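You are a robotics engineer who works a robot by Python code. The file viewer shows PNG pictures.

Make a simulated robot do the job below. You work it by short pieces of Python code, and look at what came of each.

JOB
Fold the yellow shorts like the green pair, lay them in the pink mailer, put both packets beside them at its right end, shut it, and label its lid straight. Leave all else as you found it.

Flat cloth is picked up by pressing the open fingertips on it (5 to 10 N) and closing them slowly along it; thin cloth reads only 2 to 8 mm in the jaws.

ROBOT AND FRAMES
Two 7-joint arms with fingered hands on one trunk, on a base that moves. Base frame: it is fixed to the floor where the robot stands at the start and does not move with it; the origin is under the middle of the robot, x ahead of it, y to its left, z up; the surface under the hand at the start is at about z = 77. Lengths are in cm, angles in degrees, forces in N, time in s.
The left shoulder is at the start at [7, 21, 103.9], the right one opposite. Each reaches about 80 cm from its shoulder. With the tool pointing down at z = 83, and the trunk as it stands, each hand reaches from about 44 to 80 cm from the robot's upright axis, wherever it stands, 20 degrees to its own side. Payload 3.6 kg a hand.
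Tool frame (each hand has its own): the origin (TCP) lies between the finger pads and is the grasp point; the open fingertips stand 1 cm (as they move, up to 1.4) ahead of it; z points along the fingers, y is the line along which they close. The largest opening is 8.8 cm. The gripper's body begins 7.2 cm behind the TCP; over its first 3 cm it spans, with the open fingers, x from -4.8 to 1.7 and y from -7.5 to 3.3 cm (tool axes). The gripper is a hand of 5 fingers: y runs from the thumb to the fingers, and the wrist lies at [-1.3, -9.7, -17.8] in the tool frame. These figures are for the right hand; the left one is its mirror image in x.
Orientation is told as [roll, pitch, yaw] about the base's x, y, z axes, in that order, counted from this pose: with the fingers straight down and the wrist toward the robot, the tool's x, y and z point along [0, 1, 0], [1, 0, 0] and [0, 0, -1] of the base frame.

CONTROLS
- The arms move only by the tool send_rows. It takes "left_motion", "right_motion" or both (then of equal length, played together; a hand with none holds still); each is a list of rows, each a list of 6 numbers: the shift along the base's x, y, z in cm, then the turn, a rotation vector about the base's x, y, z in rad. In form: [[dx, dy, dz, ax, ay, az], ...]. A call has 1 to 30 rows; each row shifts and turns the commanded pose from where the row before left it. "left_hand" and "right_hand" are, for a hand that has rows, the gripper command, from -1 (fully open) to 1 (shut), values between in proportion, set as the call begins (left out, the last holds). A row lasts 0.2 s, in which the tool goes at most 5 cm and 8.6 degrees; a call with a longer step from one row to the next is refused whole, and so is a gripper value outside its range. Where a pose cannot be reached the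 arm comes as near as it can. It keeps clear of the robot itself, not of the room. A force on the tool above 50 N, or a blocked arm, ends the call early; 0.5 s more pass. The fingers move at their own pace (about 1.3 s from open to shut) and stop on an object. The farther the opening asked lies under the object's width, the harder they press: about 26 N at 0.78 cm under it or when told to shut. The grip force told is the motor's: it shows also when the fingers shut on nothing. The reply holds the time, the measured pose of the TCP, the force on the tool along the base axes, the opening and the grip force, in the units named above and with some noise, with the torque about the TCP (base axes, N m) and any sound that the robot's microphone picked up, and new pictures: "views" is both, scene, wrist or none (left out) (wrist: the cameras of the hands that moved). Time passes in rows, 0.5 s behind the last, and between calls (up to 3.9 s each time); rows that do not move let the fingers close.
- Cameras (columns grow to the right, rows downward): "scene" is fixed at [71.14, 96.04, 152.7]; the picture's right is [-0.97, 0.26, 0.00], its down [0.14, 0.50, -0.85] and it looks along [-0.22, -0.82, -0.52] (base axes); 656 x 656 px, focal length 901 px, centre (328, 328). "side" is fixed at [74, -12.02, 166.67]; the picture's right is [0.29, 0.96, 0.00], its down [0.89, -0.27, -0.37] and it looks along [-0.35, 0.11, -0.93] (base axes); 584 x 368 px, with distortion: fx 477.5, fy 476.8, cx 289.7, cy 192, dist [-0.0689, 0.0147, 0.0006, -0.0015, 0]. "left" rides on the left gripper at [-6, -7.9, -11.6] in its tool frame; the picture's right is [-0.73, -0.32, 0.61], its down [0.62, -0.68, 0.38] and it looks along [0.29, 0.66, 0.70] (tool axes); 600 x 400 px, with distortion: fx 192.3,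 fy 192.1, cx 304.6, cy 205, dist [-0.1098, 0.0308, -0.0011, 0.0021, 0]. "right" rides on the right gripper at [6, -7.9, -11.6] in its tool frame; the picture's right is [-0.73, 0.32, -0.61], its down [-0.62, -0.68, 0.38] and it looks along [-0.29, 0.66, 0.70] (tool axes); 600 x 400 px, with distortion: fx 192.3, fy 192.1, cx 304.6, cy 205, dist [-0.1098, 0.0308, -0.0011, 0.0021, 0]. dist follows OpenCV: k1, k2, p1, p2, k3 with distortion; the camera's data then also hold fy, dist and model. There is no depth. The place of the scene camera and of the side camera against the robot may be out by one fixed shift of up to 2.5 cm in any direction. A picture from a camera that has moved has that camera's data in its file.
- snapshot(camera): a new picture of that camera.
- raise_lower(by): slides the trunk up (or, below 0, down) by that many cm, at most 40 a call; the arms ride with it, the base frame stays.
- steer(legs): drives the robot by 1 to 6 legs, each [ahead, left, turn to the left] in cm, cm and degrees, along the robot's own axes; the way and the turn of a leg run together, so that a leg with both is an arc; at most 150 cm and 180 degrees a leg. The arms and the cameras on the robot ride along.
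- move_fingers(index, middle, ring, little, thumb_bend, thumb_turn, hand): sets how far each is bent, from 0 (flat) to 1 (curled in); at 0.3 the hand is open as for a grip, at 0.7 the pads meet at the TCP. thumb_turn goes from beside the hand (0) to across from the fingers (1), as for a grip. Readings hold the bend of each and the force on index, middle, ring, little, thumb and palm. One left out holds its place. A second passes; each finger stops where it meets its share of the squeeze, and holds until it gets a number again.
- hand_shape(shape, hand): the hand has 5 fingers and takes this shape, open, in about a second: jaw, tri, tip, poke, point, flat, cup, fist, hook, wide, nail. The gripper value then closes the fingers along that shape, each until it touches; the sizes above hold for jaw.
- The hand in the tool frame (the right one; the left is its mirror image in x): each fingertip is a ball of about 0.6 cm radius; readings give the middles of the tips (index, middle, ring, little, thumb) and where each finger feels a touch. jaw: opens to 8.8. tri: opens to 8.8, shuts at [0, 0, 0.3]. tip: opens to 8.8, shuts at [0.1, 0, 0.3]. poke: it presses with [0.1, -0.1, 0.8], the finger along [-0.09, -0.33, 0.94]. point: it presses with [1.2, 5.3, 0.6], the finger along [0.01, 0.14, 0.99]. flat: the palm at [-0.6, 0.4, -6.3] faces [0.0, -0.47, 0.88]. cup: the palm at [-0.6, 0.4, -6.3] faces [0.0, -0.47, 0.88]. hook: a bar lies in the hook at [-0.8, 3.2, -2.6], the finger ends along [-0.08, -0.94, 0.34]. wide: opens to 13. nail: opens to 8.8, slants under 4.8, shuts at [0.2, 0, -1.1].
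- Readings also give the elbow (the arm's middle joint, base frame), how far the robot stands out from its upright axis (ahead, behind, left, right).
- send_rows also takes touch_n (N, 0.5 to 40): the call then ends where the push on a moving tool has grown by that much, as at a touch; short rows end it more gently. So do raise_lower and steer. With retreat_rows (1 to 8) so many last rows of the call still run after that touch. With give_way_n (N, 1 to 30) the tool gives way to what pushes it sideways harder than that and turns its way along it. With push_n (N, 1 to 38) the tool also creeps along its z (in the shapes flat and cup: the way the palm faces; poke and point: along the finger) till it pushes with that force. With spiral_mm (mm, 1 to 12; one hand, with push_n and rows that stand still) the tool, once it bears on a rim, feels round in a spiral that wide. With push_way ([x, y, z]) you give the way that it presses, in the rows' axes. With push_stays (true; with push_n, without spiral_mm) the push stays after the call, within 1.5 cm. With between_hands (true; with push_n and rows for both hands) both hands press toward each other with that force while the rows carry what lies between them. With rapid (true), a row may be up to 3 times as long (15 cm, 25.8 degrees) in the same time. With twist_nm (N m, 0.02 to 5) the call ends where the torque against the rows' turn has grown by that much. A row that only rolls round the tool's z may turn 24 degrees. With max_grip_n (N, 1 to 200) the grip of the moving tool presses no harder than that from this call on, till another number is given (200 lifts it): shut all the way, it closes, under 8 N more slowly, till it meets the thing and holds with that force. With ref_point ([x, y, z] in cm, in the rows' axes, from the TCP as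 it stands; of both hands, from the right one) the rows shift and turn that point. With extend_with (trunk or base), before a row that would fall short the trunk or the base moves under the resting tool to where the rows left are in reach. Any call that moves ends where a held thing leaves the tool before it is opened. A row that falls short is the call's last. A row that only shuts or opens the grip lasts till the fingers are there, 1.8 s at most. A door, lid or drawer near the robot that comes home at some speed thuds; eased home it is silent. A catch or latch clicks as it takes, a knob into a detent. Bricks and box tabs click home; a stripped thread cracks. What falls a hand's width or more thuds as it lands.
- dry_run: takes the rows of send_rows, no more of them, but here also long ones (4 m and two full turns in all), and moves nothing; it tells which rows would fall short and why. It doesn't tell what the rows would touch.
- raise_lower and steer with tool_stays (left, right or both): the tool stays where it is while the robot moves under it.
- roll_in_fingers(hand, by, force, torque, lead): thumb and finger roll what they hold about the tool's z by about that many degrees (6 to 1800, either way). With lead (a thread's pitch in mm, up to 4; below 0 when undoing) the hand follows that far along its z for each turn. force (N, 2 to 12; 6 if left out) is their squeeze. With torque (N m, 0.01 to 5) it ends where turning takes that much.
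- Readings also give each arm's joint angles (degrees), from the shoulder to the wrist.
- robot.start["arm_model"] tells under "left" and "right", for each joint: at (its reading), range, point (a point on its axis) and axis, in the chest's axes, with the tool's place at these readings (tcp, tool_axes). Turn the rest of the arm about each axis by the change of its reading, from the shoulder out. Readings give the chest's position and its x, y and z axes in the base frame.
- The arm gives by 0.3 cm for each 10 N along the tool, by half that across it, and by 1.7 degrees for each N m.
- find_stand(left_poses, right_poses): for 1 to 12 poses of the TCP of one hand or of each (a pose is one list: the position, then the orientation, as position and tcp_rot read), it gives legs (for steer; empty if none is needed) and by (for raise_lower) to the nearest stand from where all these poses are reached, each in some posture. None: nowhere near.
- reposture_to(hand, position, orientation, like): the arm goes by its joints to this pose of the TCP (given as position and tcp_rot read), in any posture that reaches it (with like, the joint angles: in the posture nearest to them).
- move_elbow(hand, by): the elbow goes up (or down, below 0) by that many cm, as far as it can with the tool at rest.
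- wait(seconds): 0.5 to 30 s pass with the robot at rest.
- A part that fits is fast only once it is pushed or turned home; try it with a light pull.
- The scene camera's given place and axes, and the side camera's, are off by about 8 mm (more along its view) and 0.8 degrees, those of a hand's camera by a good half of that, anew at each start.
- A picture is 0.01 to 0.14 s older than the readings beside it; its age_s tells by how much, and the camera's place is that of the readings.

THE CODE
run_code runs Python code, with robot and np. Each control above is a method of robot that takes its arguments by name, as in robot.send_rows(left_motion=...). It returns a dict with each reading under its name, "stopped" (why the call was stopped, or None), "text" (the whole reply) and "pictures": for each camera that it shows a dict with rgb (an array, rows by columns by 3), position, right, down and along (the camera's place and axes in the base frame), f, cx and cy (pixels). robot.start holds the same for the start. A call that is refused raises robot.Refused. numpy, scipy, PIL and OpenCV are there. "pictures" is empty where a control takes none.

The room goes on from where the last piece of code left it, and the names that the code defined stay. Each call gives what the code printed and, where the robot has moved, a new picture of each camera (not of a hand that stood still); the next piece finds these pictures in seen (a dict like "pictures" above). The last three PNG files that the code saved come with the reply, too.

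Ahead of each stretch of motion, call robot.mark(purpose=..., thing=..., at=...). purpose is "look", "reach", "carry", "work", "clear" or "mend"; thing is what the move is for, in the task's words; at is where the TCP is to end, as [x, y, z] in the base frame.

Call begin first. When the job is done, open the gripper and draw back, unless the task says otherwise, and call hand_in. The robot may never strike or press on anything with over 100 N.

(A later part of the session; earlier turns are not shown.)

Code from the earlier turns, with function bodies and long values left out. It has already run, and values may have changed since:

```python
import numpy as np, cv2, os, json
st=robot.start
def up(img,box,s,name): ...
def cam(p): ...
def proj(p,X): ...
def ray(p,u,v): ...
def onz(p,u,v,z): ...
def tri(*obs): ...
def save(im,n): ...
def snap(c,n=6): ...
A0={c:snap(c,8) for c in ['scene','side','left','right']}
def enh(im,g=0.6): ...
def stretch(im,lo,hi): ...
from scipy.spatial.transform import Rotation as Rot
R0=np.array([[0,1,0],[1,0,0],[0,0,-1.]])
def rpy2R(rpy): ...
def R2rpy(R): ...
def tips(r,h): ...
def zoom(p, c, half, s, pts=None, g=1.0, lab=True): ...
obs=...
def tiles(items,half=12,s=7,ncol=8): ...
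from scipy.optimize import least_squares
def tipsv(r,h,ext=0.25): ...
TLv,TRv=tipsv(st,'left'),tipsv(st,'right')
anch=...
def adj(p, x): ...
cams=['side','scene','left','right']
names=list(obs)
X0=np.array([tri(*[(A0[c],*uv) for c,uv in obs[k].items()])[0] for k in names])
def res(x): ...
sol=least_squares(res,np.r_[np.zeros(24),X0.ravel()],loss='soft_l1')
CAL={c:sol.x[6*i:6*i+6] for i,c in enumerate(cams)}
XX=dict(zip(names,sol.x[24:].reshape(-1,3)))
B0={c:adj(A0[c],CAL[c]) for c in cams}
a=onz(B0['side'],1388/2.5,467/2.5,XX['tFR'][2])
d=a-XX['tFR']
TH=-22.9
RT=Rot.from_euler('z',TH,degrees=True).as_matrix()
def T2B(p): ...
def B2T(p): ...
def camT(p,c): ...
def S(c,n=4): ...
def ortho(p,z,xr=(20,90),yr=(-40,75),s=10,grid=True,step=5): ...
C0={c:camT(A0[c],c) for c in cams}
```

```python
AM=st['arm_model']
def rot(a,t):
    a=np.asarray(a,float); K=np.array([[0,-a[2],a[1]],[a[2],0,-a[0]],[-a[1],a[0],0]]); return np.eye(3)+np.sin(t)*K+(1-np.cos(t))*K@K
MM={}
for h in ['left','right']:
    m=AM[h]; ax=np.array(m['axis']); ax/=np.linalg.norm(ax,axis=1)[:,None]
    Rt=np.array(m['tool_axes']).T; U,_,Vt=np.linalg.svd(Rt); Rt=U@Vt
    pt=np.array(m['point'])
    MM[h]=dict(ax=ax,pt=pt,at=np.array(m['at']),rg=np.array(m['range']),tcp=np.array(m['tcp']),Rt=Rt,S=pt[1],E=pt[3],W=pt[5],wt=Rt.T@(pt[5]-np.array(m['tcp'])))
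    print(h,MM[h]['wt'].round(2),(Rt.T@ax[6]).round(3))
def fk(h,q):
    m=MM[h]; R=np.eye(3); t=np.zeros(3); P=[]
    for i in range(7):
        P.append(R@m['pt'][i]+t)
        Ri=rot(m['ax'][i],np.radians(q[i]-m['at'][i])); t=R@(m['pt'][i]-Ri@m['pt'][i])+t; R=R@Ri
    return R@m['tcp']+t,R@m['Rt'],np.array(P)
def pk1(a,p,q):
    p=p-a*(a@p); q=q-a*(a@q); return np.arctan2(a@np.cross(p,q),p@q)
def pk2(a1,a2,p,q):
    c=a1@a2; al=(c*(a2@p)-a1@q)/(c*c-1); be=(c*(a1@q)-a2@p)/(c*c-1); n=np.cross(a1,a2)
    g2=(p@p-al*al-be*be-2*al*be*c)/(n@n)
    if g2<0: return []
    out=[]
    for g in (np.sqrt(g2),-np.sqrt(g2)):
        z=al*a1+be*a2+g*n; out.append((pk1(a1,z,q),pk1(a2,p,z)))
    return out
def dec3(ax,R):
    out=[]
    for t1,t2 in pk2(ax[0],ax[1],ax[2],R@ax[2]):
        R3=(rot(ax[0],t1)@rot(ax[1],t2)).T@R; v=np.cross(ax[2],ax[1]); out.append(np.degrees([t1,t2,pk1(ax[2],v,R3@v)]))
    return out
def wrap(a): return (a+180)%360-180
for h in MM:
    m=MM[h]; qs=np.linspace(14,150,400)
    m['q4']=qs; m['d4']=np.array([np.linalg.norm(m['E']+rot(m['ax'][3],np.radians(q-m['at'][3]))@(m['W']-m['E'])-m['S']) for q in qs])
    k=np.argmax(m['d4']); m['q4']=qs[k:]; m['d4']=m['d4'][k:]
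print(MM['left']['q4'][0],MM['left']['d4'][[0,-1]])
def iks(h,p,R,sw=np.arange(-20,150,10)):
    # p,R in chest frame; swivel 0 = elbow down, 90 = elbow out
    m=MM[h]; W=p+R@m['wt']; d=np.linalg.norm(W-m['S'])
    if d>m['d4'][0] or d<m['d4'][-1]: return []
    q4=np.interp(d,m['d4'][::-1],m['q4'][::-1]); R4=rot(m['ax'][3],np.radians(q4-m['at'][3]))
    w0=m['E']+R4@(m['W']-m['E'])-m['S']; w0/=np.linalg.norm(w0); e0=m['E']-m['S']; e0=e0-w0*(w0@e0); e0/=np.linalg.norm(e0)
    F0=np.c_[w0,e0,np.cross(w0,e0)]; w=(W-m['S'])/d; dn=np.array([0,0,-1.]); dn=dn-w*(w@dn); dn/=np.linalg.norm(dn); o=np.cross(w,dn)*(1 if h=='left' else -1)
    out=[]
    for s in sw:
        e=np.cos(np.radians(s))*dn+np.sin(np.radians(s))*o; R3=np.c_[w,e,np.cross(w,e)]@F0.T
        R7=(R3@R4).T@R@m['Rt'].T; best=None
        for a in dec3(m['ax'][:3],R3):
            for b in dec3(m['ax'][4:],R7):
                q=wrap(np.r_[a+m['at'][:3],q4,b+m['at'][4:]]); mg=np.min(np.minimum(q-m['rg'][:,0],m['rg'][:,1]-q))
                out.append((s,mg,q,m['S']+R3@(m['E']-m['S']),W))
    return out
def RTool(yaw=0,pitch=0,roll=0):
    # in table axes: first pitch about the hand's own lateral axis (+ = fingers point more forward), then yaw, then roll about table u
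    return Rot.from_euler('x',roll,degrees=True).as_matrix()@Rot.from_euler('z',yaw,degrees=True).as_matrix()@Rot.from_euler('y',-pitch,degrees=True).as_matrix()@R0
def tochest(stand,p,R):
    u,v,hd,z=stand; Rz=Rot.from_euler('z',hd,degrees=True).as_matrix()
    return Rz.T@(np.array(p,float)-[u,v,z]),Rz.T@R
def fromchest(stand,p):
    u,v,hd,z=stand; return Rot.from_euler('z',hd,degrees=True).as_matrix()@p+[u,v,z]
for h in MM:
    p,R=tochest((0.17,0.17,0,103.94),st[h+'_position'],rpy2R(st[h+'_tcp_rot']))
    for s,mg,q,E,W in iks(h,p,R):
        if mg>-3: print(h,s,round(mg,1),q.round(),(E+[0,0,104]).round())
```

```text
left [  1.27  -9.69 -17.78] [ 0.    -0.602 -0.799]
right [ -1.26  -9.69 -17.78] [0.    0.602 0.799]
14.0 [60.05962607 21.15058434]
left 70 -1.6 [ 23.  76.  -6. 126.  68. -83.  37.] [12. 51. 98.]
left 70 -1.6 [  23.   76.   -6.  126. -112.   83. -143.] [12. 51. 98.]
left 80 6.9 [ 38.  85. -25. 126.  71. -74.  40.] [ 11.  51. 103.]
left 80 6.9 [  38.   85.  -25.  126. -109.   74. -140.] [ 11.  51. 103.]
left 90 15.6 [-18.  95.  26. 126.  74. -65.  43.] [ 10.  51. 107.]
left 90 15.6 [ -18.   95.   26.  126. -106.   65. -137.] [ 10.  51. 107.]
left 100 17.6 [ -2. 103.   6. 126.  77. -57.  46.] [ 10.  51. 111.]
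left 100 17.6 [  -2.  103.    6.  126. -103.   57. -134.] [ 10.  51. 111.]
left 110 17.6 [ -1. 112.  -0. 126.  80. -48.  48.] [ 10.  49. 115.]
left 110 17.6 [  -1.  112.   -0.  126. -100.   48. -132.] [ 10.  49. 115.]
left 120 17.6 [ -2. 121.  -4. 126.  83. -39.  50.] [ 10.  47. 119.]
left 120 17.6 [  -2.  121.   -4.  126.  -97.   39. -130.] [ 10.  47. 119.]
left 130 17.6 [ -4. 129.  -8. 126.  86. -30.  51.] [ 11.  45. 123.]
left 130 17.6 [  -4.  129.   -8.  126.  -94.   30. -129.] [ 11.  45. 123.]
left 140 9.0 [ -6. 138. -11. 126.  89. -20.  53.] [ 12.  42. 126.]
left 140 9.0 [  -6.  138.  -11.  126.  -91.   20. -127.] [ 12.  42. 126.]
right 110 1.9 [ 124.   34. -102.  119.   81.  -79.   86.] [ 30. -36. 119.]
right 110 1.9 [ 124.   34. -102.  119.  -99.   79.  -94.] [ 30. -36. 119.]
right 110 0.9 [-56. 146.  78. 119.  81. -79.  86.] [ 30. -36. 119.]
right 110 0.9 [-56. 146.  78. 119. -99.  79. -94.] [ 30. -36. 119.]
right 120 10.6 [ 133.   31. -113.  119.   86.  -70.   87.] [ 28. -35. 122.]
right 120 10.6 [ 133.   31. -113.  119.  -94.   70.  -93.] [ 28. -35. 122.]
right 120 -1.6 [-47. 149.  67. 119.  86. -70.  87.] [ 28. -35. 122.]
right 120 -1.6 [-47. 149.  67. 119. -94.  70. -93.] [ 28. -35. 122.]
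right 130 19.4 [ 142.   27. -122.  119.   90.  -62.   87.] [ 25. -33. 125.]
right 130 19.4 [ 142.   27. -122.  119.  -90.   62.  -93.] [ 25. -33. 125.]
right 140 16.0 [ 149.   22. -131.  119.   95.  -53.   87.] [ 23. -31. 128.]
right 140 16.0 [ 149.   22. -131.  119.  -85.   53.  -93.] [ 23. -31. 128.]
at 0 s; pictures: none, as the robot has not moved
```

```python
import itertools,time
def segd(a,b,c,d,n=7):
    t=np.linspace(0,1,n)[:,None]; P=a+t*(b-a); e=d-c
    s=np.clip(((P-c)@e)/max(e@e,1e-9),0,1)[:,None]; return np.min(np.linalg.norm(P-(c+s*e),axis=1))
def caps(h,p,R,E,W):
    sg=1 if h=='right' else -1
    palm=p+R@np.array([-1.3*sg,-1.0,-8.5]); c=p+R@np.array([6*sg,-7.9,-11.6])
    return [(MM[h]['S'],E,5.),(E,W,4.7),(W,palm,4.),(c,c+1e-3,2.5),(palm,p+R@np.array([-1.3*sg,1,-1.5]),3.)]
def boxd(a,b,lo,hi,n=7):
    t=np.linspace(0,1,n)[:,None]; P=a+t*(b-a); return np.min(np.linalg.norm(np.maximum(0,np.maximum(lo-P,P-hi)),axis=1))
def cands(h,stand,p,R,sw=np.arange(20,130,15)):
    pc,Rc=tochest(stand,p,R); best={}
    for s,mg,q,E,W in iks(h,pc,Rc,sw):
        if q[1]>110 or abs(q[4])>150: continue
        if s not in best or mg>best[s][0]: best[s]=(mg,q,E,W)
    out=[]
    for s,(mg,q,E,W) in best.items():
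        cp=caps(h,pc,Rc,E,W)
        cc=min(boxd(a,b,np.array([-10,-14,-25.]),np.array([12,14,10.]))-r for a,b,r in cp[1:3])
        reach=60-np.linalg.norm(W-MM[h]['S'])
        out.append((min(mg,cc*4,reach*5),s,q,cp))
    return out
def pairscore(stand,PL,PR,sw=np.arange(20,130,15)):
    cl=[c for c in cands('left',stand,*PL,sw) if c[0]>-10]; cr=[c for c in cands('right',stand,*PR,sw) if c[0]>-10]
    best=(-99,)
    for a in sorted(cl,key=lambda c:-c[0])[:3]:
        for b in sorted(cr,key=lambda c:-c[0])[:3]:
            d=min(segd(x[0],x[1],y[0],y[1])-x[2]-y[2] for x in a[3] for y in b[3])
            sc=min(a[0],b[0],d*4)
            if sc>best[0]: best=(round(sc,1),a[1],b[1],round(a[0],1),round(b[0],1),round(d,1))
    return best
t0=time.time(); out=[]
for asg in ['Lwaist','Lhem']:
  for (u0,v0,hd,zc) in itertools.product([-12,-3],[30,42,54,66],[-30,0,30],[112,124]):
    for yw,yh in ([(0,0),(-30,30),(-45,0)] if asg=='Lwaist' else [(0,0),(30,-30),(45,0)]):
        sc=[]
        for f,roll in [(1,-40),(0,0)]:
            pw=([59,34+f*19.5,77.5+2*f],RTool(yw,0,roll)); ph=([37.5,27+f*33.5,77.5+2*f],RTool(yh,0,roll))
            s=pairscore((u0,v0,hd,zc),*((pw,ph) if asg=='Lwaist' else (ph,pw)),sw=np.arange(30,130,30)); sc.append(s)
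            if s[0]<0: break
        out.append((min(s[0] for s in sc),asg,(u0,v0,hd,zc),yw,yh,sc))
out.sort(key=lambda o:-o[0])
for o in out[:14]: print(o)
print(time.time()-t0)
```

```text
(np.float64(3.7), 'Lhem', (-3, 54, 0, 112), 30, -30, [(np.float64(13.3), np.int64(30), np.int64(120), np.float64(23.1), np.float64(13.3), np.float64(6.8)), (np.float64(3.7), np.int64(60), np.int64(90), np.float64(3.7), np.float64(42.6), np.float64(5.1))])
(np.float64(-0.9), 'Lwaist', (-12, 66, -30, 112), -30, 30, [(np.float64(-0.9), np.int64(30), np.int64(90), np.float64(33.3), np.float64(-0.9), np.float64(2.2))])
(np.float64(-1.3), 'Lwaist', (-3, 66, 0, 112), -30, 30, [(np.float64(-1.3), np.int64(60), np.int64(120), np.float64(22.7), np.float64(-1.3), np.float64(4.7))])
(np.float64(-1.5), 'Lwaist', (-3, 54, 0, 112), -30, 30, [(np.float64(-1.5), np.int64(90), np.int64(120), np.float64(24.4), np.float64(-1.5), np.float64(4.8))])
(np.float64(-1.7), 'Lwaist', (-3, 66, -30, 112), -30, 30, [(np.float64(-1.7), np.int64(60), np.int64(120), np.float64(51.7), np.float64(-1.7), np.float64(5.5))])
(np.float64(-3.2), 'Lhem', (-3, 42, 30, 112), 30, -30, [(np.float64(6.9), np.int64(30), np.int64(120), np.float64(18.1), np.float64(6.9), np.float64(6.8)), (np.float64(-3.2), np.int64(60), np.int64(120), np.float64(-3.2), np.float64(4.6), np.float64(7.4))])
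(np.float64(-5.0), 'Lhem', (-3, 42, 30, 124), 30, -30, [(np.float64(14.0), np.int64(30), np.int64(120), np.float64(24.7), np.float64(14.0), np.float64(6.8)), (np.float64(-5.0), np.int64(30), np.int64(90), np.float64(-5.0), np.float64(48.7), np.float64(7.4))])
(np.float64(-5.8), 'Lhem', (-3, 66, 30, 112), 0, 0, [(np.float64(-5.8), np.int64(60), np.int64(120), np.float64(26.3), np.float64(-5.8), np.float64(7.1))])
(np.float64(-6.4), 'Lwaist', (-12, 66, -30, 124), -30, 30, [(np.float64(-6.4), np.int64(90), np.int64(60), np.float64(2.7), np.float64(-6.4), np.float64(2.2))])
(np.float64(-6.7), 'Lhem', (-3, 54, 0, 112), 0, 0, [(np.float64(3.5), np.int64(90), np.int64(120), np.float64(15.3), np.float64(3.5), np.float64(7.0)), (np.float64(-6.7), np.int64(60), np.int64(90), np.float64(-6.7), np.float64(29.0), np.float64(1.9))])
(np.float64(-6.7), 'Lhem', (-3, 54, 0, 112), 45, 0, [(np.float64(12.6), np.int64(90), np.int64(120), np.float64(15.3), np.float64(12.6), np.float64(8.6)), (np.float64(-6.7), np.int64(60), np.int64(90), np.float64(-6.7), np.float64(37.8), np.float64(4.1))])
(np.float64(-8.6), 'Lhem', (-3, 42, 30, 112), 0, 0, [(np.float64(-8.6), np.int64(90), np.int64(120), np.float64(40.5), np.float64(-8.6), np.float64(7.1))])
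(np.float64(-8.8), 'Lwaist', (-12, 66, -30, 112), 0, 0, [(np.float64(-8.8), np.int64(90), np.int64(90), np.float64(43.4), np.float64(-8.8), np.float64(4.4))])
(np.float64(-8.8), 'Lwaist', (-12, 66, -30, 112), -45, 0, [(np.float64(-8.8), np.int64(30), np.int64(90), np.float64(24.2), np.float64(-8.8), np.float64(1.2))])
7.203982830047607
at 0 s; pictures: none, as the robot has not moved
```

```python
t0=time.time(); out=[]
for (u0,v0,hd,zc) in itertools.product([-8,-3,2],[40,46,52],[0,10,20,30],[108,114,120]):
    for yw,yh in [(0,0),(15,-15)]:
        sc=[]
        for f,roll,pit in [(0,0,0),(1,-40,10)]:
            pw=([59,34.5+f*18.5,77.5+2*f],RTool(yw,pit,roll)); ph=([37.5,27+f*33.5,77.5+2*f],RTool(yh,0,roll))
            s=pairscore((u0,v0,hd,zc),ph,pw,sw=np.arange(30,121,15)); sc.append(tuple(float(x) for x in s))
            if s[0]<-3: break
        out.append((min(s[0] for s in sc),(u0,v0,hd,zc),yw,yh,sc))
out.sort(key=lambda o:-o[0])
for o in out[:12]: print(o)
for o in [o for o in out if o[2]==0][:6]: print(o)
print(time.time()-t0)
```

```text
(6.9, (-3, 40, 10, 108), 15, -15, [(10.4, 105.0, 120.0, 10.4, 18.7, 7.3), (6.9, 60.0, 120.0, 25.8, 6.9, 5.0)])
(6.9, (-3, 40, 20, 120), 15, -15, [(6.9, 45.0, 105.0, 6.9, 39.3, 7.4), (9.5, 90.0, 120.0, 42.1, 9.5, 5.0)])
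(6.0, (-3, 46, 0, 108), 15, -15, [(7.8, 105.0, 105.0, 7.8, 37.0, 5.9), (6.0, 75.0, 105.0, 15.3, 6.0, 5.0)])
(5.6, (2, 46, 0, 120), 15, -15, [(5.7, 90.0, 90.0, 5.7, 37.2, 6.4), (5.6, 30.0, 90.0, 26.9, 5.6, 5.0)])
(5.3, (-3, 40, 20, 114), 15, -15, [(5.3, 75.0, 75.0, 5.3, 21.3, 5.3), (6.2, 60.0, 120.0, 41.1, 6.2, 5.0)])
(4.8, (2, 40, 10, 120), 15, -15, [(8.3, 90.0, 75.0, 8.3, 25.9, 6.2), (4.8, 90.0, 105.0, 35.6, 4.8, 5.0)])
(4.8, (2, 40, 20, 120), 15, -15, [(6.3, 60.0, 105.0, 6.3, 33.0, 7.5), (4.8, 60.0, 120.0, 41.7, 4.8, 5.0)])
(4.7, (2, 40, 10, 114), 15, -15, [(6.5, 105.0, 105.0, 6.5, 31.3, 7.4), (4.7, 45.0, 120.0, 25.3, 4.7, 5.0)])
(4.6, (2, 46, 0, 114), 15, -15, [(5.4, 105.0, 75.0, 5.4, 24.2, 4.7), (4.6, 30.0, 120.0, 16.1, 4.6, 5.0)])
(4.3, (-3, 46, 10, 120), 15, -15, [(4.3, 45.0, 75.0, 4.3, 33.8, 4.7), (10.7, 75.0, 120.0, 40.1, 10.7, 5.0)])
(3.8, (-3, 46, 10, 114), 15, -15, [(3.8, 75.0, 105.0, 3.8, 37.8, 6.7), (9.6, 45.0, 120.0, 29.9, 9.6, 5.0)])
(3.7, (2, 46, 10, 120), 15, -15, [(3.7, 60.0, 105.0, 3.7, 37.6, 7.3), (7.6, 45.0, 120.0, 31.8, 7.6, 5.0)])
(-0.6, (-3, 46, 10, 120), 0, 0, [(-0.6, 45.0, 105.0, -0.6, 34.4, 6.9), (1.3, 75.0, 60.0, 35.3, 1.3, 4.4)])
(-1.0, (-8, 40, 20, 108), 0, 0, [(-1.0, 75.0, 90.0, -1.0, 17.2, 4.6), (2.1, 105.0, 120.0, 33.9, 2.1, 4.4)])
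(-1.0, (-3, 46, 0, 108), 0, 0, [(1.1, 120.0, 105.0, 1.1, 28.0, 5.2), (-1.0, 75.0, 105.0, 11.3, -1.0, 4.4)])
(-1.2, (-3, 40, 10, 108), 0, 0, [(2.0, 105.0, 90.0, 2.0, 14.2, 5.3), (-1.2, 60.0, 120.0, 21.3, -1.2, 4.4)])
(-1.6, (2, 46, 0, 114), 0, 0, [(-1.0, 105.0, 105.0, -1.0, 26.9, 6.9), (-1.6, 60.0, 120.0, 11.6, -1.6, 4.4)])
(-1.8, (-3, 40, 20, 114), 0, 0, [(-0.8, 75.0, 120.0, -0.8, 16.6, 7.8), (-1.8, 60.0, 120.0, 36.0, -1.8, 4.4)])
14.275850296020508
at 0 s; pictures: none, as the robot has not moved
```

```python
from scipy.interpolate import CubicSpline,PchipInterpolator
from scipy.spatial.transform import Slerp
last=st
def pose(h,r=None):
    r=r or last
    return B2T(r[h+'_position']),RT.T@rpy2R(r[h+'_tcp_rot'])
def stand(r=None):
    r=r or last; c=B2T(r['chest position']); ax=np.array(r['chest axes'])
    return (c[0],c[1],np.degrees(np.arctan2(ax[0][1],ax[0][0]))-TH,c[2])
def ease(n,a=0.25,b=0.25):
    # trapezoid speed profile, n samples in (0,1]
    t=(np.arange(n)+0.5)/n; v=np.minimum(1,np.minimum((t+0.02)/a if a>0 else 9,(1.02-t)/b if b>0 else 9)); s=np.cumsum(v); return s/s[-1]
def path(wps,n=None,ts=None,vmax=4.0,amax=7.0,a=0.25,b=0.25):
    P=np.array([w[0] for w in wps],float); Rs=[w[1] for w in wps]
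    if ts is None:
        seg=[max(np.linalg.norm(P[i+1]-P[i])/vmax,np.degrees(Rot.from_matrix(Rs[i+1]@Rs[i].T).magnitude())/amax,1e-3) for i in range(len(P)-1)]
        ts=np.r_[0,np.cumsum(seg)]
    ts=np.array(ts,float); tot=ts[-1]; ts=ts/tot
    Q=np.array([Rot.from_matrix(R).as_quat() for R in Rs])
    for i in range(1,len(Q)):
        if Q[i]@Q[i-1]<0: Q[i]*=-1
    fp=PchipInterpolator(ts,P); fq=PchipInterpolator(ts,Q)
    def mk(n):
        s=ease(n,a,b); return [(fp(x),Rot.from_quat(fq(x)).as_matrix()) for x in s]
    if n: return mk(n)
    n=2
    while True:
        ps=mk(n); r=np.array(rows(wps[0],ps))
        if np.linalg.norm(r[:,:3],axis=1).max()<=vmax*1.1 and np.degrees(np.linalg.norm(r[:,3:],axis=1).max())<=amax*1.1: return ps
        n+=1
def rows(p0,ps,M=None):
    M=RT if M is None else M
    out=[]; p,R=p0
    for q,Q in ps:
        out.append([float(x) for x in np.r_[M@(np.array(q)-p),M@Rot.from_matrix(Q@R.T).as_rotvec()]]); p,R=np.array(q),Q
    return out
def ypr(R):
    M=R@R0.T; a=Rot.from_matrix(M).as_euler('ZYX',degrees=True); return np.array([a[0],-a[1],a[2]]).round(1)
def show(r,hs=('left','right')):
    print('t',r.get('time'),'stopped:',r['stopped'],'| stand',np.round(stand(r),1),'| sound',r.get('sound'))
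    for h in hs:
        p,R=pose(h,r)
        print(' ',h,'p',p.round(2),'ypr',ypr(R),'F',B2T(r[h+'_contact_force']).round(1),'w',r[h+'_width'],'g',r[h+'_gripper_force'],'ff',r[h+'_finger forces'],'\n     q',r[h+'_joint angles'],'elb',B2T(r[h+'_elbow']).round(0))
    known=set(st.keys())
    for k in r:
        if k not in known and not k.endswith('touches'): print('  +',k,r[k])
def go(L=None,R=None,l0=None,r0=None,quiet=False,**kw):
    global last
    if L is not None: kw['left_motion']=rows(l0 or pose('left'),L)
    if R is not None: kw['right_motion']=rows(r0 or pose('right'),R)
    r=robot.send_rows(**kw); last=r
    if not quiet: show(r,[h for h,x in (('left',L),('right',R)) if x is not None])
    return r
def dry(L=None,R=None,sd=None,l0=None,r0=None):
    # poses in table axes as if the robot stood at sd
    s0=stand(); kw={}
    def conv(ps):
        if sd is None: return ps
        o=[]
        for p,Q in ps:
            pc,Rc=tochest(sd,p,Q); o.append((fromchest(s0,pc),Rot.from_euler('z',s0[2],degrees=True).as_matrix()@Rc))
        return o
    if L is not None: kw['left_motion']=rows(pose('left'),conv(L))
    if R is not None: kw['right_motion']=rows(pose('right'),conv(R))
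    return robot.dry_run(**kw)
def mark(purpose,thing,atT): robot.mark(purpose=purpose,thing=thing,at=[round(float(x),1) for x in T2B(atT)])
def gv(w): return float(np.clip(1-2*w/8.8,-1,1))
VC=43.75
def arc(p,yaw,th,roll,pit=0,zend=2.0,k=0.85):
    r=VC-p[1]; f=th/180
    return (np.array([p[0],VC-r*np.cos(np.radians(th)),p[2]+k*r*np.sin(np.radians(th))+zend*f]),RTool(yaw,pit*f,roll*f))
for sd in [(-3,41,17,120),(-3,44,12,120),(-5,42,20,118),(0,44,12,122)]:
  for yw,yh,roll in [(15,-15,-35),(20,-20,-40)]:
    L=[(np.array([37.5,27,86]),RTool(yh))]+[arc([37.5,27,77.7],yh,t,roll) for t in range(0,181,30)]
    R=[(np.array([59,34.5,86]),RTool(yw))]+[arc([59,34.5,77.7],yw,t,roll,10) for t in range(0,181,30)]
    print(sd,yw,yh,roll,dry(L,R,sd)['text'])
```

```text
(-3, 41, 17, 120) 15 -15 -35 every row is in reach
left fingertips at the last pose, as now bent (base frame): [[48.4, 4.1, 64.6], [49.2, 5.0, 63.8], [49.9, 6.1, 63.2], [50.6, 8.0, 63.8], [40.2, 9.3, 63.0]]
right fingertips at the last pose, as now bent (base frame): [[67.8, -6.1, 63.3], [67.9, -7.3, 63.9], [67.9, -8.3, 65.0], [67.8, -8.5, 67.0], [57.9, -6.7, 63.6]]
(-3, 41, 17, 120) 20 -20 -40 every row is in reach
left fingertips at the last pose, as now bent (base frame): [[48.2, 4.0, 65.0], [49.0, 4.7, 64.1], [49.8, 5.7, 63.5], [50.7, 7.5, 63.9], [40.3, 9.5, 62.6]]
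right fingertips at the last pose, as now bent (base frame): [[67.7, -5.8, 62.8], [68.0, -7.0, 63.6], [68.1, -7.9, 64.7], [68.1, -8.0, 66.8], [57.9, -7.0, 64.0]]
(-3, 44, 12, 120) 15 -15 -35 every row is in reach
left fingertips at the last pose, as now bent (base frame): [[47.3, 5.4, 64.6], [47.9, 6.3, 63.8], [48.5, 7.5, 63.2], [49.1, 9.4, 63.8], [38.6, 9.9, 63.0]]
right fingertips at the last pose, as now bent (base frame): [[67.5, -3.2, 63.3], [67.7, -4.4, 63.9], [67.8, -5.4, 65.0], [67.6, -5.6, 67.0], [57.7, -4.6, 63.6]]
(-3, 44, 12, 120) 20 -20 -40 every row is in reach
left fingertips at the last pose, as now bent (base frame): [[47.0, 5.2, 65.0], [47.8, 6.0, 64.1], [48.5, 7.1, 63.5], [49.2, 9.0, 63.9], [38.7, 10.1, 62.6]]
right fingertips at the last pose, as now bent (base frame): [[67.4, -2.9, 62.8], [67.7, -4.0, 63.6], [68.0, -4.9, 64.7], [67.9, -5.0, 66.8], [57.7, -4.9, 64.0]]
(-5, 42, 20, 118) 15 -15 -35 left hand would fall short: row 1, 2 (row 1: the arm would meet the robot's body; short by 0.3 cm and 0.0 degrees; another posture of the arm reaches the last pose; with extend_with the robot looks for a place from which the rows are in reach)
left fingertips at the last pose, as now bent (base frame): [[50.1, 0.0, 66.6], [50.9, 0.8, 65.8], [51.7, 1.9, 65.2], [52.5, 3.7, 65.8], [42.1, 5.6, 65.0]]
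right fingertips at the last pose, as now bent (base frame): [[68.9, -11.3, 65.3], [69.0, -12.5, 65.9], [69.0, -13.5, 67.0], [68.8, -13.7, 69.0], [59.0, -11.3, 65.6]]
(-5, 42, 20, 118) 20 -20 -40 left hand would fall short: row 2 (row 2: the arm would meet the robot's body; short by 5.1 cm and 0.0 degrees; another posture of the arm reaches the last pose; with extend_with the robot looks for a place from which the rows are in reach)
left fingertips at the last pose, as now bent (base frame): [[49.9, -0.2, 67.0], [50.7, 0.5, 66.1], [51.6, 1.5, 65.5], [52.5, 3.3, 65.9], [42.3, 5.8, 64.6]]
right fingertips at the last pose, as now bent (base frame): [[68.9, -11.0, 64.8], [69.1, -12.2, 65.6], [69.2, -13.1, 66.7], [69.1, -13.2, 68.8], [59.0, -11.7, 66.0]]
(0, 44, 12, 122) 15 -15 -35 every row is in reach
left fingertips at the last pose, as now bent (base frame): [[44.3, 6.0, 62.6], [45.0, 6.9, 61.8], [45.6, 8.1, 61.2], [46.2, 10.0, 61.8], [35.6, 10.5, 61.0]]
right fingertips at the last pose, as now bent (base frame): [[64.5, -2.5, 61.3], [64.8, -3.7, 61.9], [64.9, -4.7, 63.0], [64.7, -5.0, 65.0], [54.7, -3.9, 61.6]]
(0, 44, 12, 122) 20 -20 -40 every row is in reach
left fingertips at the last pose, as now bent (base frame): [[44.1, 5.8, 63.0], [44.9, 6.6, 62.1], [45.6, 7.7, 61.5], [46.3, 9.6, 61.9], [35.8, 10.7, 60.6]]
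right fingertips at the last pose, as now bent (base frame): [[64.4, -2.3, 60.8], [64.8, -3.4, 61.6], [65.0, -4.3, 62.7], [65.0, -4.4, 64.8], [54.8, -4.3, 62.0]]
at 0 s; pictures: scene, side
```

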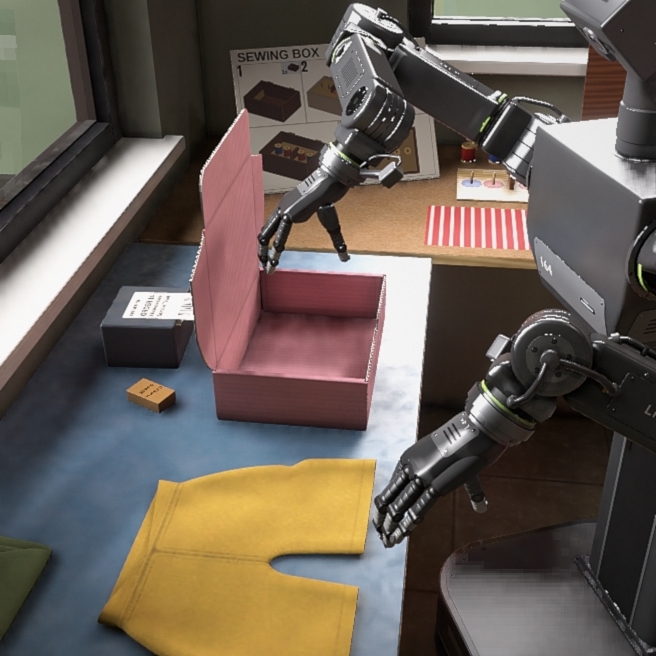

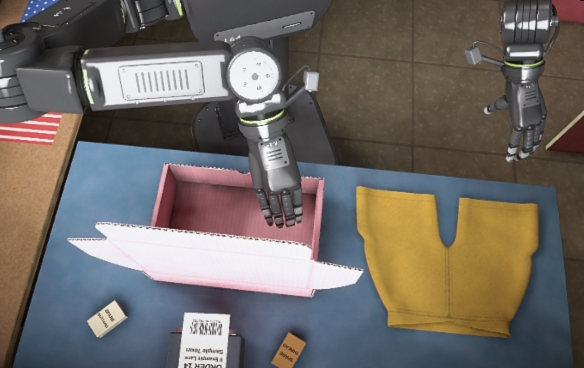

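```python
def brief(r): return ' | '.join(l for l in r['text'].split('\n') if 'fingertips' not in l)[:330]
for sd in [(-3,44,12,120),(-2,46,8,120),(-2,44,12,123),(-2,48,4,120)]:
  for yw,yh,rw,rh in [(10,-10,-40,-55),(15,-15,-50,-60),(20,-15,-55,-60)]:
    L=[(np.array([37.5,27,86]),RTool(yh))]+[arc([37.5,27,77.7],yh,t,rh) for t in range(0,181,30)]
    R=[(np.array([59,34.5,86]),RTool(yw))]+[arc([59,34.5,77.7],yw,t,rw,10) for t in range(0,181,30)]
    print(sd,yw,yh,rw,rh,brief(dry(L,R,sd)))
```

```text
(-3, 44, 12, 120) 10 -10 -40 -55 left hand would fall short: row 2 (row 2: the arm would meet the robot's body; short by 2.1 cm and 0.0 degrees; another posture of the arm reaches the last pose; with extend_with the robot looks for a place from which the rows are in reach)
(-3, 44, 12, 120) 15 -15 -50 -60 every row is in reach
(-3, 44, 12, 120) 20 -15 -55 -60 right hand would fall short: row 8 (row 8: the arm is stretched; short by 0.9 cm and 2.0 degrees; the last pose is in reach with the trunk moved by -5.0 cm; with extend_with the robot looks for a place from which the rows are in reach)
(-2, 46, 8, 120) 10 -10 -40 -55 left hand would fall short: row 2 (row 2: the arm would meet the robot's body; short by 1.1 cm and 0.0 degrees; another posture of the arm reaches the last pose; with extend_with the robot looks for a place from which the rows are in reach)
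(-2, 46, 8, 120) 15 -15 -50 -60 every row is in reach
(-2, 46, 8, 120) 20 -15 -55 -60 right hand would fall short: row 8 (row 8: joint 2 at its end (1 is at the shoulder); short by 0.5 cm and 1.0 degrees; the last pose is in reach with the trunk moved by -15.0 cm; with extend_with the robot looks for a place from which the rows are in reach)
(-2, 44, 12, 123) 10 -10 -40 -55 left hand would fall short: row 2 (row 2: the arm would meet the robot's body; short by 4.5 cm and 0.0 degrees; another posture of the arm reaches the last pose; with extend_with the robot looks for a place from which the rows are in reach)
(-2, 44, 12, 123) 15 -15 -50 -60 left hand would fall short: row 2 (row 2: the arm would meet the robot's body; short by 2.0 cm and 0.0 degrees; another posture of the arm reaches the last pose; with extend_with the robot looks for a place from which the rows are in reach) | right hand would fall short: row 8 (row 8: the arm is stretched; short by 0.9 cm and 2.
(-2, 44, 12, 123) 20 -15 -55 -60 left hand would fall short: row 2 (row 2: the arm would meet the robot's body; short by 2.0 cm and 0.0 degrees; another posture of the arm reaches the last pose; with extend_with the robot looks for a place from which the rows are in reach) | right hand would fall short: row 8 (row 8: the arm is stretched; short by 1.5 cm and 3.
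(-2, 48, 4, 120) 10 -10 -40 -55 left hand would fall short: row 2 (row 2: the arm would meet the robot's body; short by 0.7 cm and 0.0 degrees; another posture of the arm reaches the last pose; with extend_with the robot looks for a place from which the rows are in reach)
(-2, 48, 4, 120) 15 -15 -50 -60 every row is in reach
(-2, 48, 4, 120) 20 -15 -55 -60 right hand would fall short: row 8 (row 8: joint 2 at its end (1 is at the shoulder); short by 0.8 cm and 2.0 degrees; the last pose is in reach with the trunk moved by -15.0 cm; with extend_with the robot looks for a place from which the rows are in reach)
at 0 s; pictures: scene, side
```

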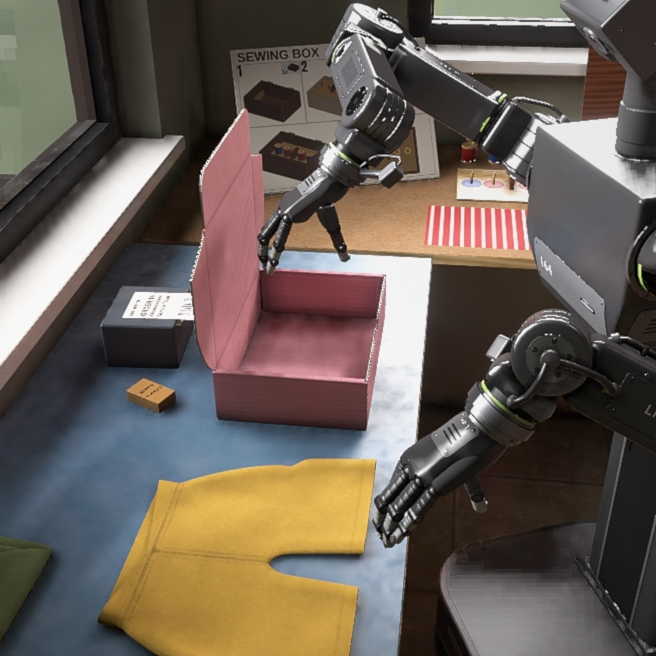

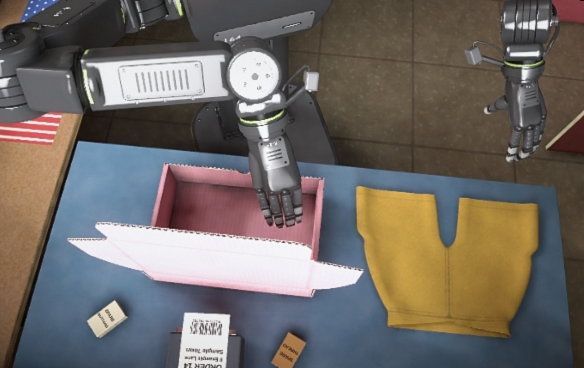

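```python
def leg_to(sd):
    s=stand(); xy=B2T([last['robot x, y, heading'][0],last['robot x, y, heading'][1],0])[:2]; hd=last['robot x, y, heading'][2]-TH
    th=sd[2]-hd; d=np.array(sd[:2])-xy; a=np.radians(-(hd+th/2))
    v=np.array([[np.cos(a),-np.sin(a)],[np.sin(a),np.cos(a)]])@d
    if abs(th)>1e-3: v*=np.radians(th/2)/np.sin(np.radians(th/2))
    return [float(v[0]),float(v[1]),float(th)]
print(leg_to((-3,44,9)))
mark('reach','yellow shorts',[59,34.5,78])
last=robot.raise_lower(by=14.5); show(last,[])
last=robot.steer(legs=[leg_to((-3,44,9))]); show(last); print(last['text'])
```

```text
[9.215376911444288, 43.3177374553325, -13.7]
t 2.4 stopped: None | stand [  0.2   0.2  22.9 118.3] | sound None
t 5.3 stopped: None | stand [ -2.9  44.    9.2 118.3] | sound None
  left p [ 35.63  85.1  106.12] ypr [ 9.2 -0.1 -0.1] F [0.5 1.3 0.4] w 8.76 g 0.1 ff [0.0, 0.0, 0.0, 0.1, 0.1, 0.0] 
     q [24.7, 80.0, -7.8, 127.0, 69.7, -80.1, 38.4] elb [  1.  97. 114.]
  right p [ 44.21  45.23 113.56] ypr [ 9.3 -0.   0. ] F [0.3 0.3 0.7] w 8.75 g 0.1 ff [0.0, 0.1, 0.0, 0.0, 0.0, 0.0] 
     q [122.6, 34.5, -100.0, 119.1, -99.4, 80.9, -94.3] elb [ 32.  13. 132.]
time: 5.3
left_position: [65.94, 64.53, 106.12]
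left_tcp_rot: [-0.1, 0.1, -13.7]
left_contact_force: [1.0, 1.0, 0.4]
left_torque: [-0.01, 0.04, 0.0]
left_width: 8.76
left_gripper_force: 0.1
left_shape: jaw
left_bend: [0.3, 0.3, 0.3, 0.3, 0.3, 0.97]
left_finger forces: [0.0, 0.0, 0.0, 0.1, 0.1, 0.0]
left_fingertips: [[-0.49, 4.96, 0.17], [0.83, 4.99, 0.25], [2.25, 5.0, -0.03], [3.54, 4.79, -1.61], [-0.04, -4.98, 0.07]]
left_joint angles: [24.7, 80.0, -7.8, 127.0, 69.7, -80.1, 38.4]
left_elbow: [38.24, 88.75, 114.35]
right_position: [58.33, 24.46, 113.56]
right_tcp_rot: [0.0, 0.0, -13.6]
right_contact_force: [0.4, 0.2, 0.7]
right_torque: [-0.02, 0.0, 0.01]
right_width: 8.75
right_gripper_force: 0.1
right_shape: jaw
right_bend: [0.3, 0.3, 0.3, 0.3, 0.3, 0.97]
right_finger forces: [0.0, 0.1, 0.0, 0.0, 0.0, 0.0]
right_fingertips: [[0.43, 4.86, 0.21], [-0.84, 5.07, 0.3], [-2.31, 5.02, 0.08], [-3.66, 4.76, -1.66], [-0.01, -4.96, 0.09]]
right_joint angles: [122.6, 34.5, -100.0, 119.1, -99.4, 80.9, -94.3]
right_elbow: [34.85, -0.13, 132.49]
trunk travel left (down, up): [-71.9, 22.1]
robot x, y, heading: [13.86, 42.07, -13.7]
stands out: [53.3, 26.7, 58.3, 42.5]
chest position: [14.47, 41.63, 118.31]
chest axes: [[0.9715, -0.2369, -0.0018], [0.2369, 0.9715, 0.0003], [0.0016, -0.0008, 1.0]]
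at 5 s; pictures: scene, right, left, side
```

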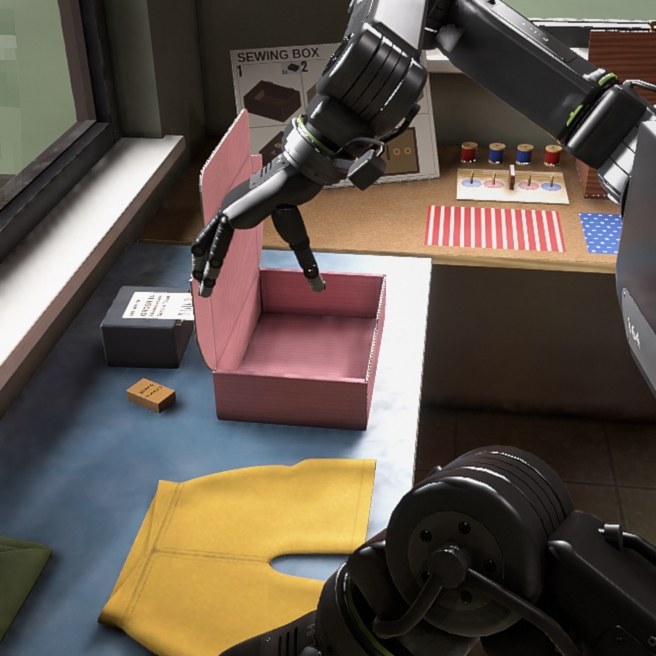

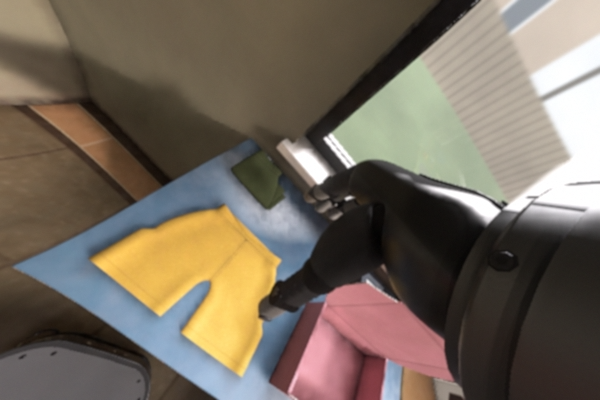

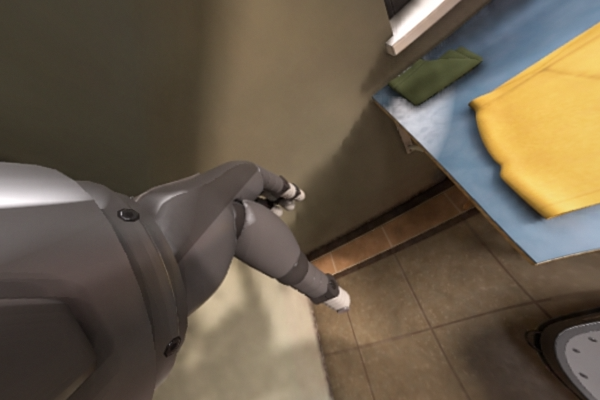

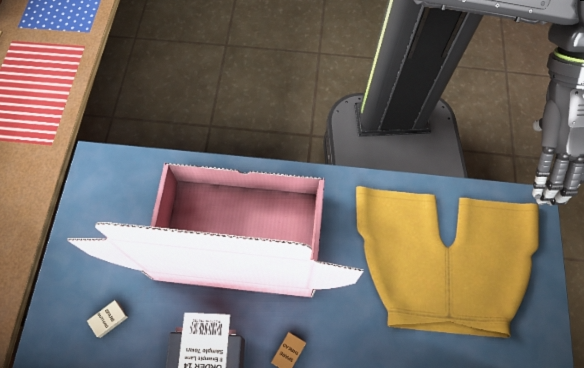

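```python
A1={c:snap(c,8) for c in cams}; C1={c:camT(A1[c],c) for c in cams}; st1=last
a=ortho(C1['left'],78.5,xr=(64,92),yr=(38,68),s=24); b=ortho(C1['right'],78.5,xr=(64,92),yr=(38,68),s=24)
save(np.hstack([stretch(a,10,130),stretch(b,10,130)]),'a.png')
save(np.hstack([stretch(zoom(A1['left'],(436,76),(52,40),8,lab=False),0,140),stretch(zoom(A1['right'],(258,180),(40,40),8,lab=False),0,140)]),'b.png')
save(np.hstack([ortho(C1['left'],77.3,xr=(25,90),yr=(10,70),s=12),ortho(C1['right'],77.3,xr=(25,90),yr=(10,70),s=12)]),'c.png')
```

```text
at 5 s; pictures: a.png, b.png, c.png
```

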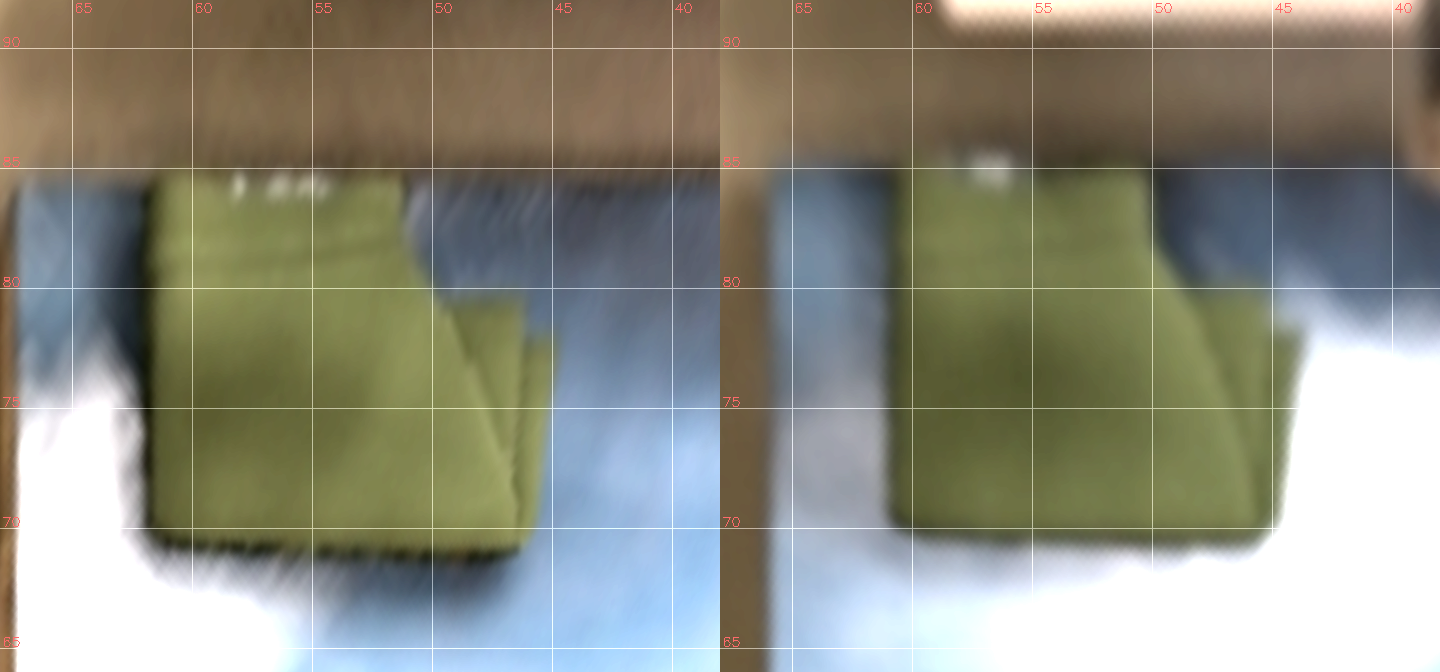

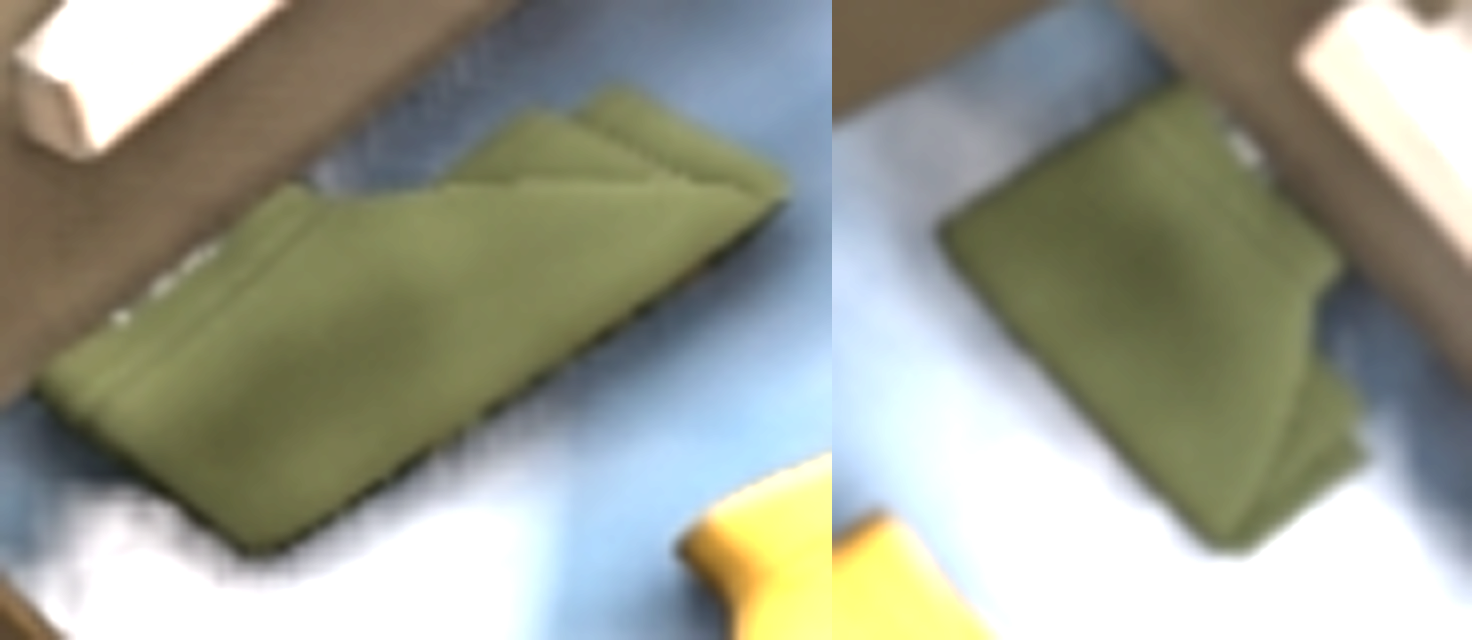

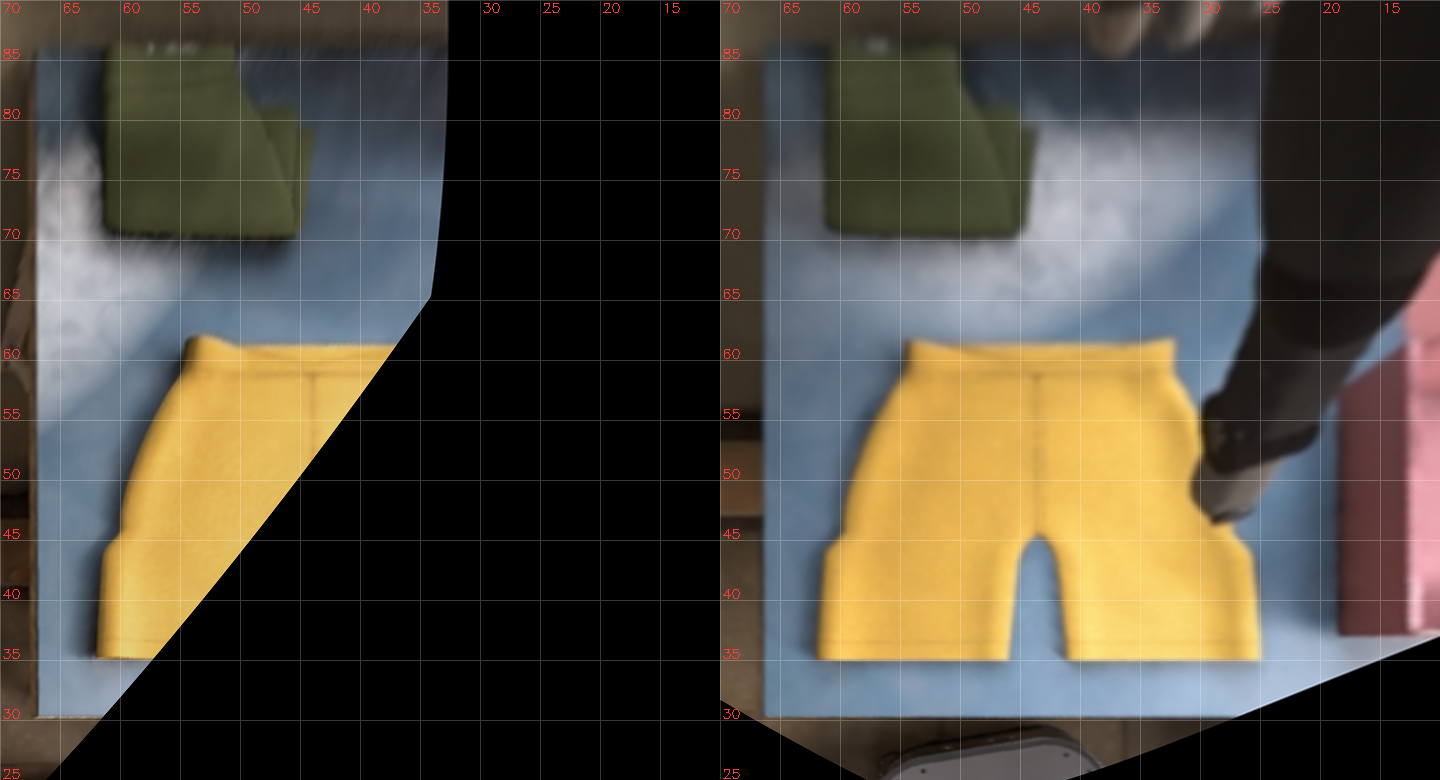

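```python
g={'waistR':((420.9,58.9),(281.8,173.1)),'hemUp':((450.9,49.5),(284.3,191.9)),'hemLow':((462.1,46.9),(285,197.3)),'nearR':((482.8,59.8),(268,209)),'nearL':((415.9,105.4),(231.3,169)),'farL':((388.1,84.1),(262.8,150.6))}
for k,(a,b) in g.items():
    X,e=tri((C1['left'],*a),(C1['right'],*b)); print(k,X.round(1),e)
YH,YW=-18,15
hemP=np.array([37.3,27.0,77.7]); waistP=np.array([59.2,34.3,77.7])
Lw=[pose('left'),(np.array([38,55,97]),RTool(-8)),(hemP+[0,4,8],RTool(YH)),(hemP+[0,0,3.2],RTool(YH))]
Rw=[pose('right'),(np.array([53,40,99]),RTool(13)),(waistP+[-0.5,0.6,9],RTool(YW)),(waistP+[0,0,3.2],RTool(YW))]
Lp=path(Lw); Rp=path(Rw,n=len(Lp)); print(len(Lp))
print(brief(dry(Lp,Rp)))
L2=Lp[2::3]+[Lp[-1]]+[arc(hemP,YH,t,-55) for t in range(0,181,20)]; R2=Rp[2::3]+[Rp[-1]]+[arc(waistP,YW,t,-45,10) for t in range(0,181,20)]
print(brief(dry(L2,R2)))
for a,b in zip(Lp[::2],Rp[::2]): print(a[0].round(0),b[0].round(0),pairscore(stand(),a,b))
```

```text
waistR [86.1 50.3 77.1] [0.04, 0.04]
hemUp [81.  45.1 77.1] [0.12, 0.12]
hemLow [79.3 43.6 77.1] [0.07, 0.07]
nearR [70.7 45.  77.2] [0.09, 0.09]
nearL [71.2 61.1 77.1] [0.02, 0.02]
farL [87.5 60.7 76.2] [0.01, 0.01]
20
every row is in reach
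every row is in reach
[ 36.  84. 106.] [ 44.  45. 113.] (np.float64(15.4), np.int64(95), np.int64(125), np.float64(17.1), np.float64(15.4), np.float64(24.3))
[ 36.  81. 105.] [ 46.  44. 111.] (np.float64(13.6), np.int64(95), np.int64(125), np.float64(13.6), np.float64(18.1), np.float64(21.7))
[ 37.  74. 103.] [ 48.  43. 108.] (np.float64(9.1), np.int64(95), np.int64(110), np.float64(9.1), np.float64(10.2), np.float64(17.4))
[ 38.  66. 101.] [ 50.  42. 104.] (np.float64(7.5), np.int64(95), np.int64(125), np.float64(7.5), np.float64(17.5), np.float64(13.7))
[38. 58. 98.] [ 52.  40. 100.] (np.float64(9.6), np.int64(125), np.int64(95), np.float64(9.6), np.float64(9.9), np.float64(10.6))
[38. 51. 95.] [55. 39. 96.] (np.float64(15.2), np.int64(125), np.int64(95), np.float64(15.2), np.float64(16.1), np.float64(6.7))
[38. 43. 92.] [57. 37. 92.] (np.float64(21.0), np.int64(125), np.int64(95), np.float64(22.4), np.float64(22.7), np.float64(5.3))
[37. 35. 89.] [59. 35. 88.] (np.float64(14.3), np.int64(110), np.int64(110), np.float64(14.3), np.float64(29.3), np.float64(6.4))
[37. 30. 85.] [59. 34. 84.] (np.float64(9.7), np.int64(95), np.int64(95), np.float64(9.7), np.float64(32.8), np.float64(6.3))
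[37. 27. 82.] [59. 34. 81.] (np.float64(7.3), np.int64(80), np.int64(80), np.float64(7.3), np.float64(28.3), np.float64(5.4))
at 5 s; pictures: scene, side
```

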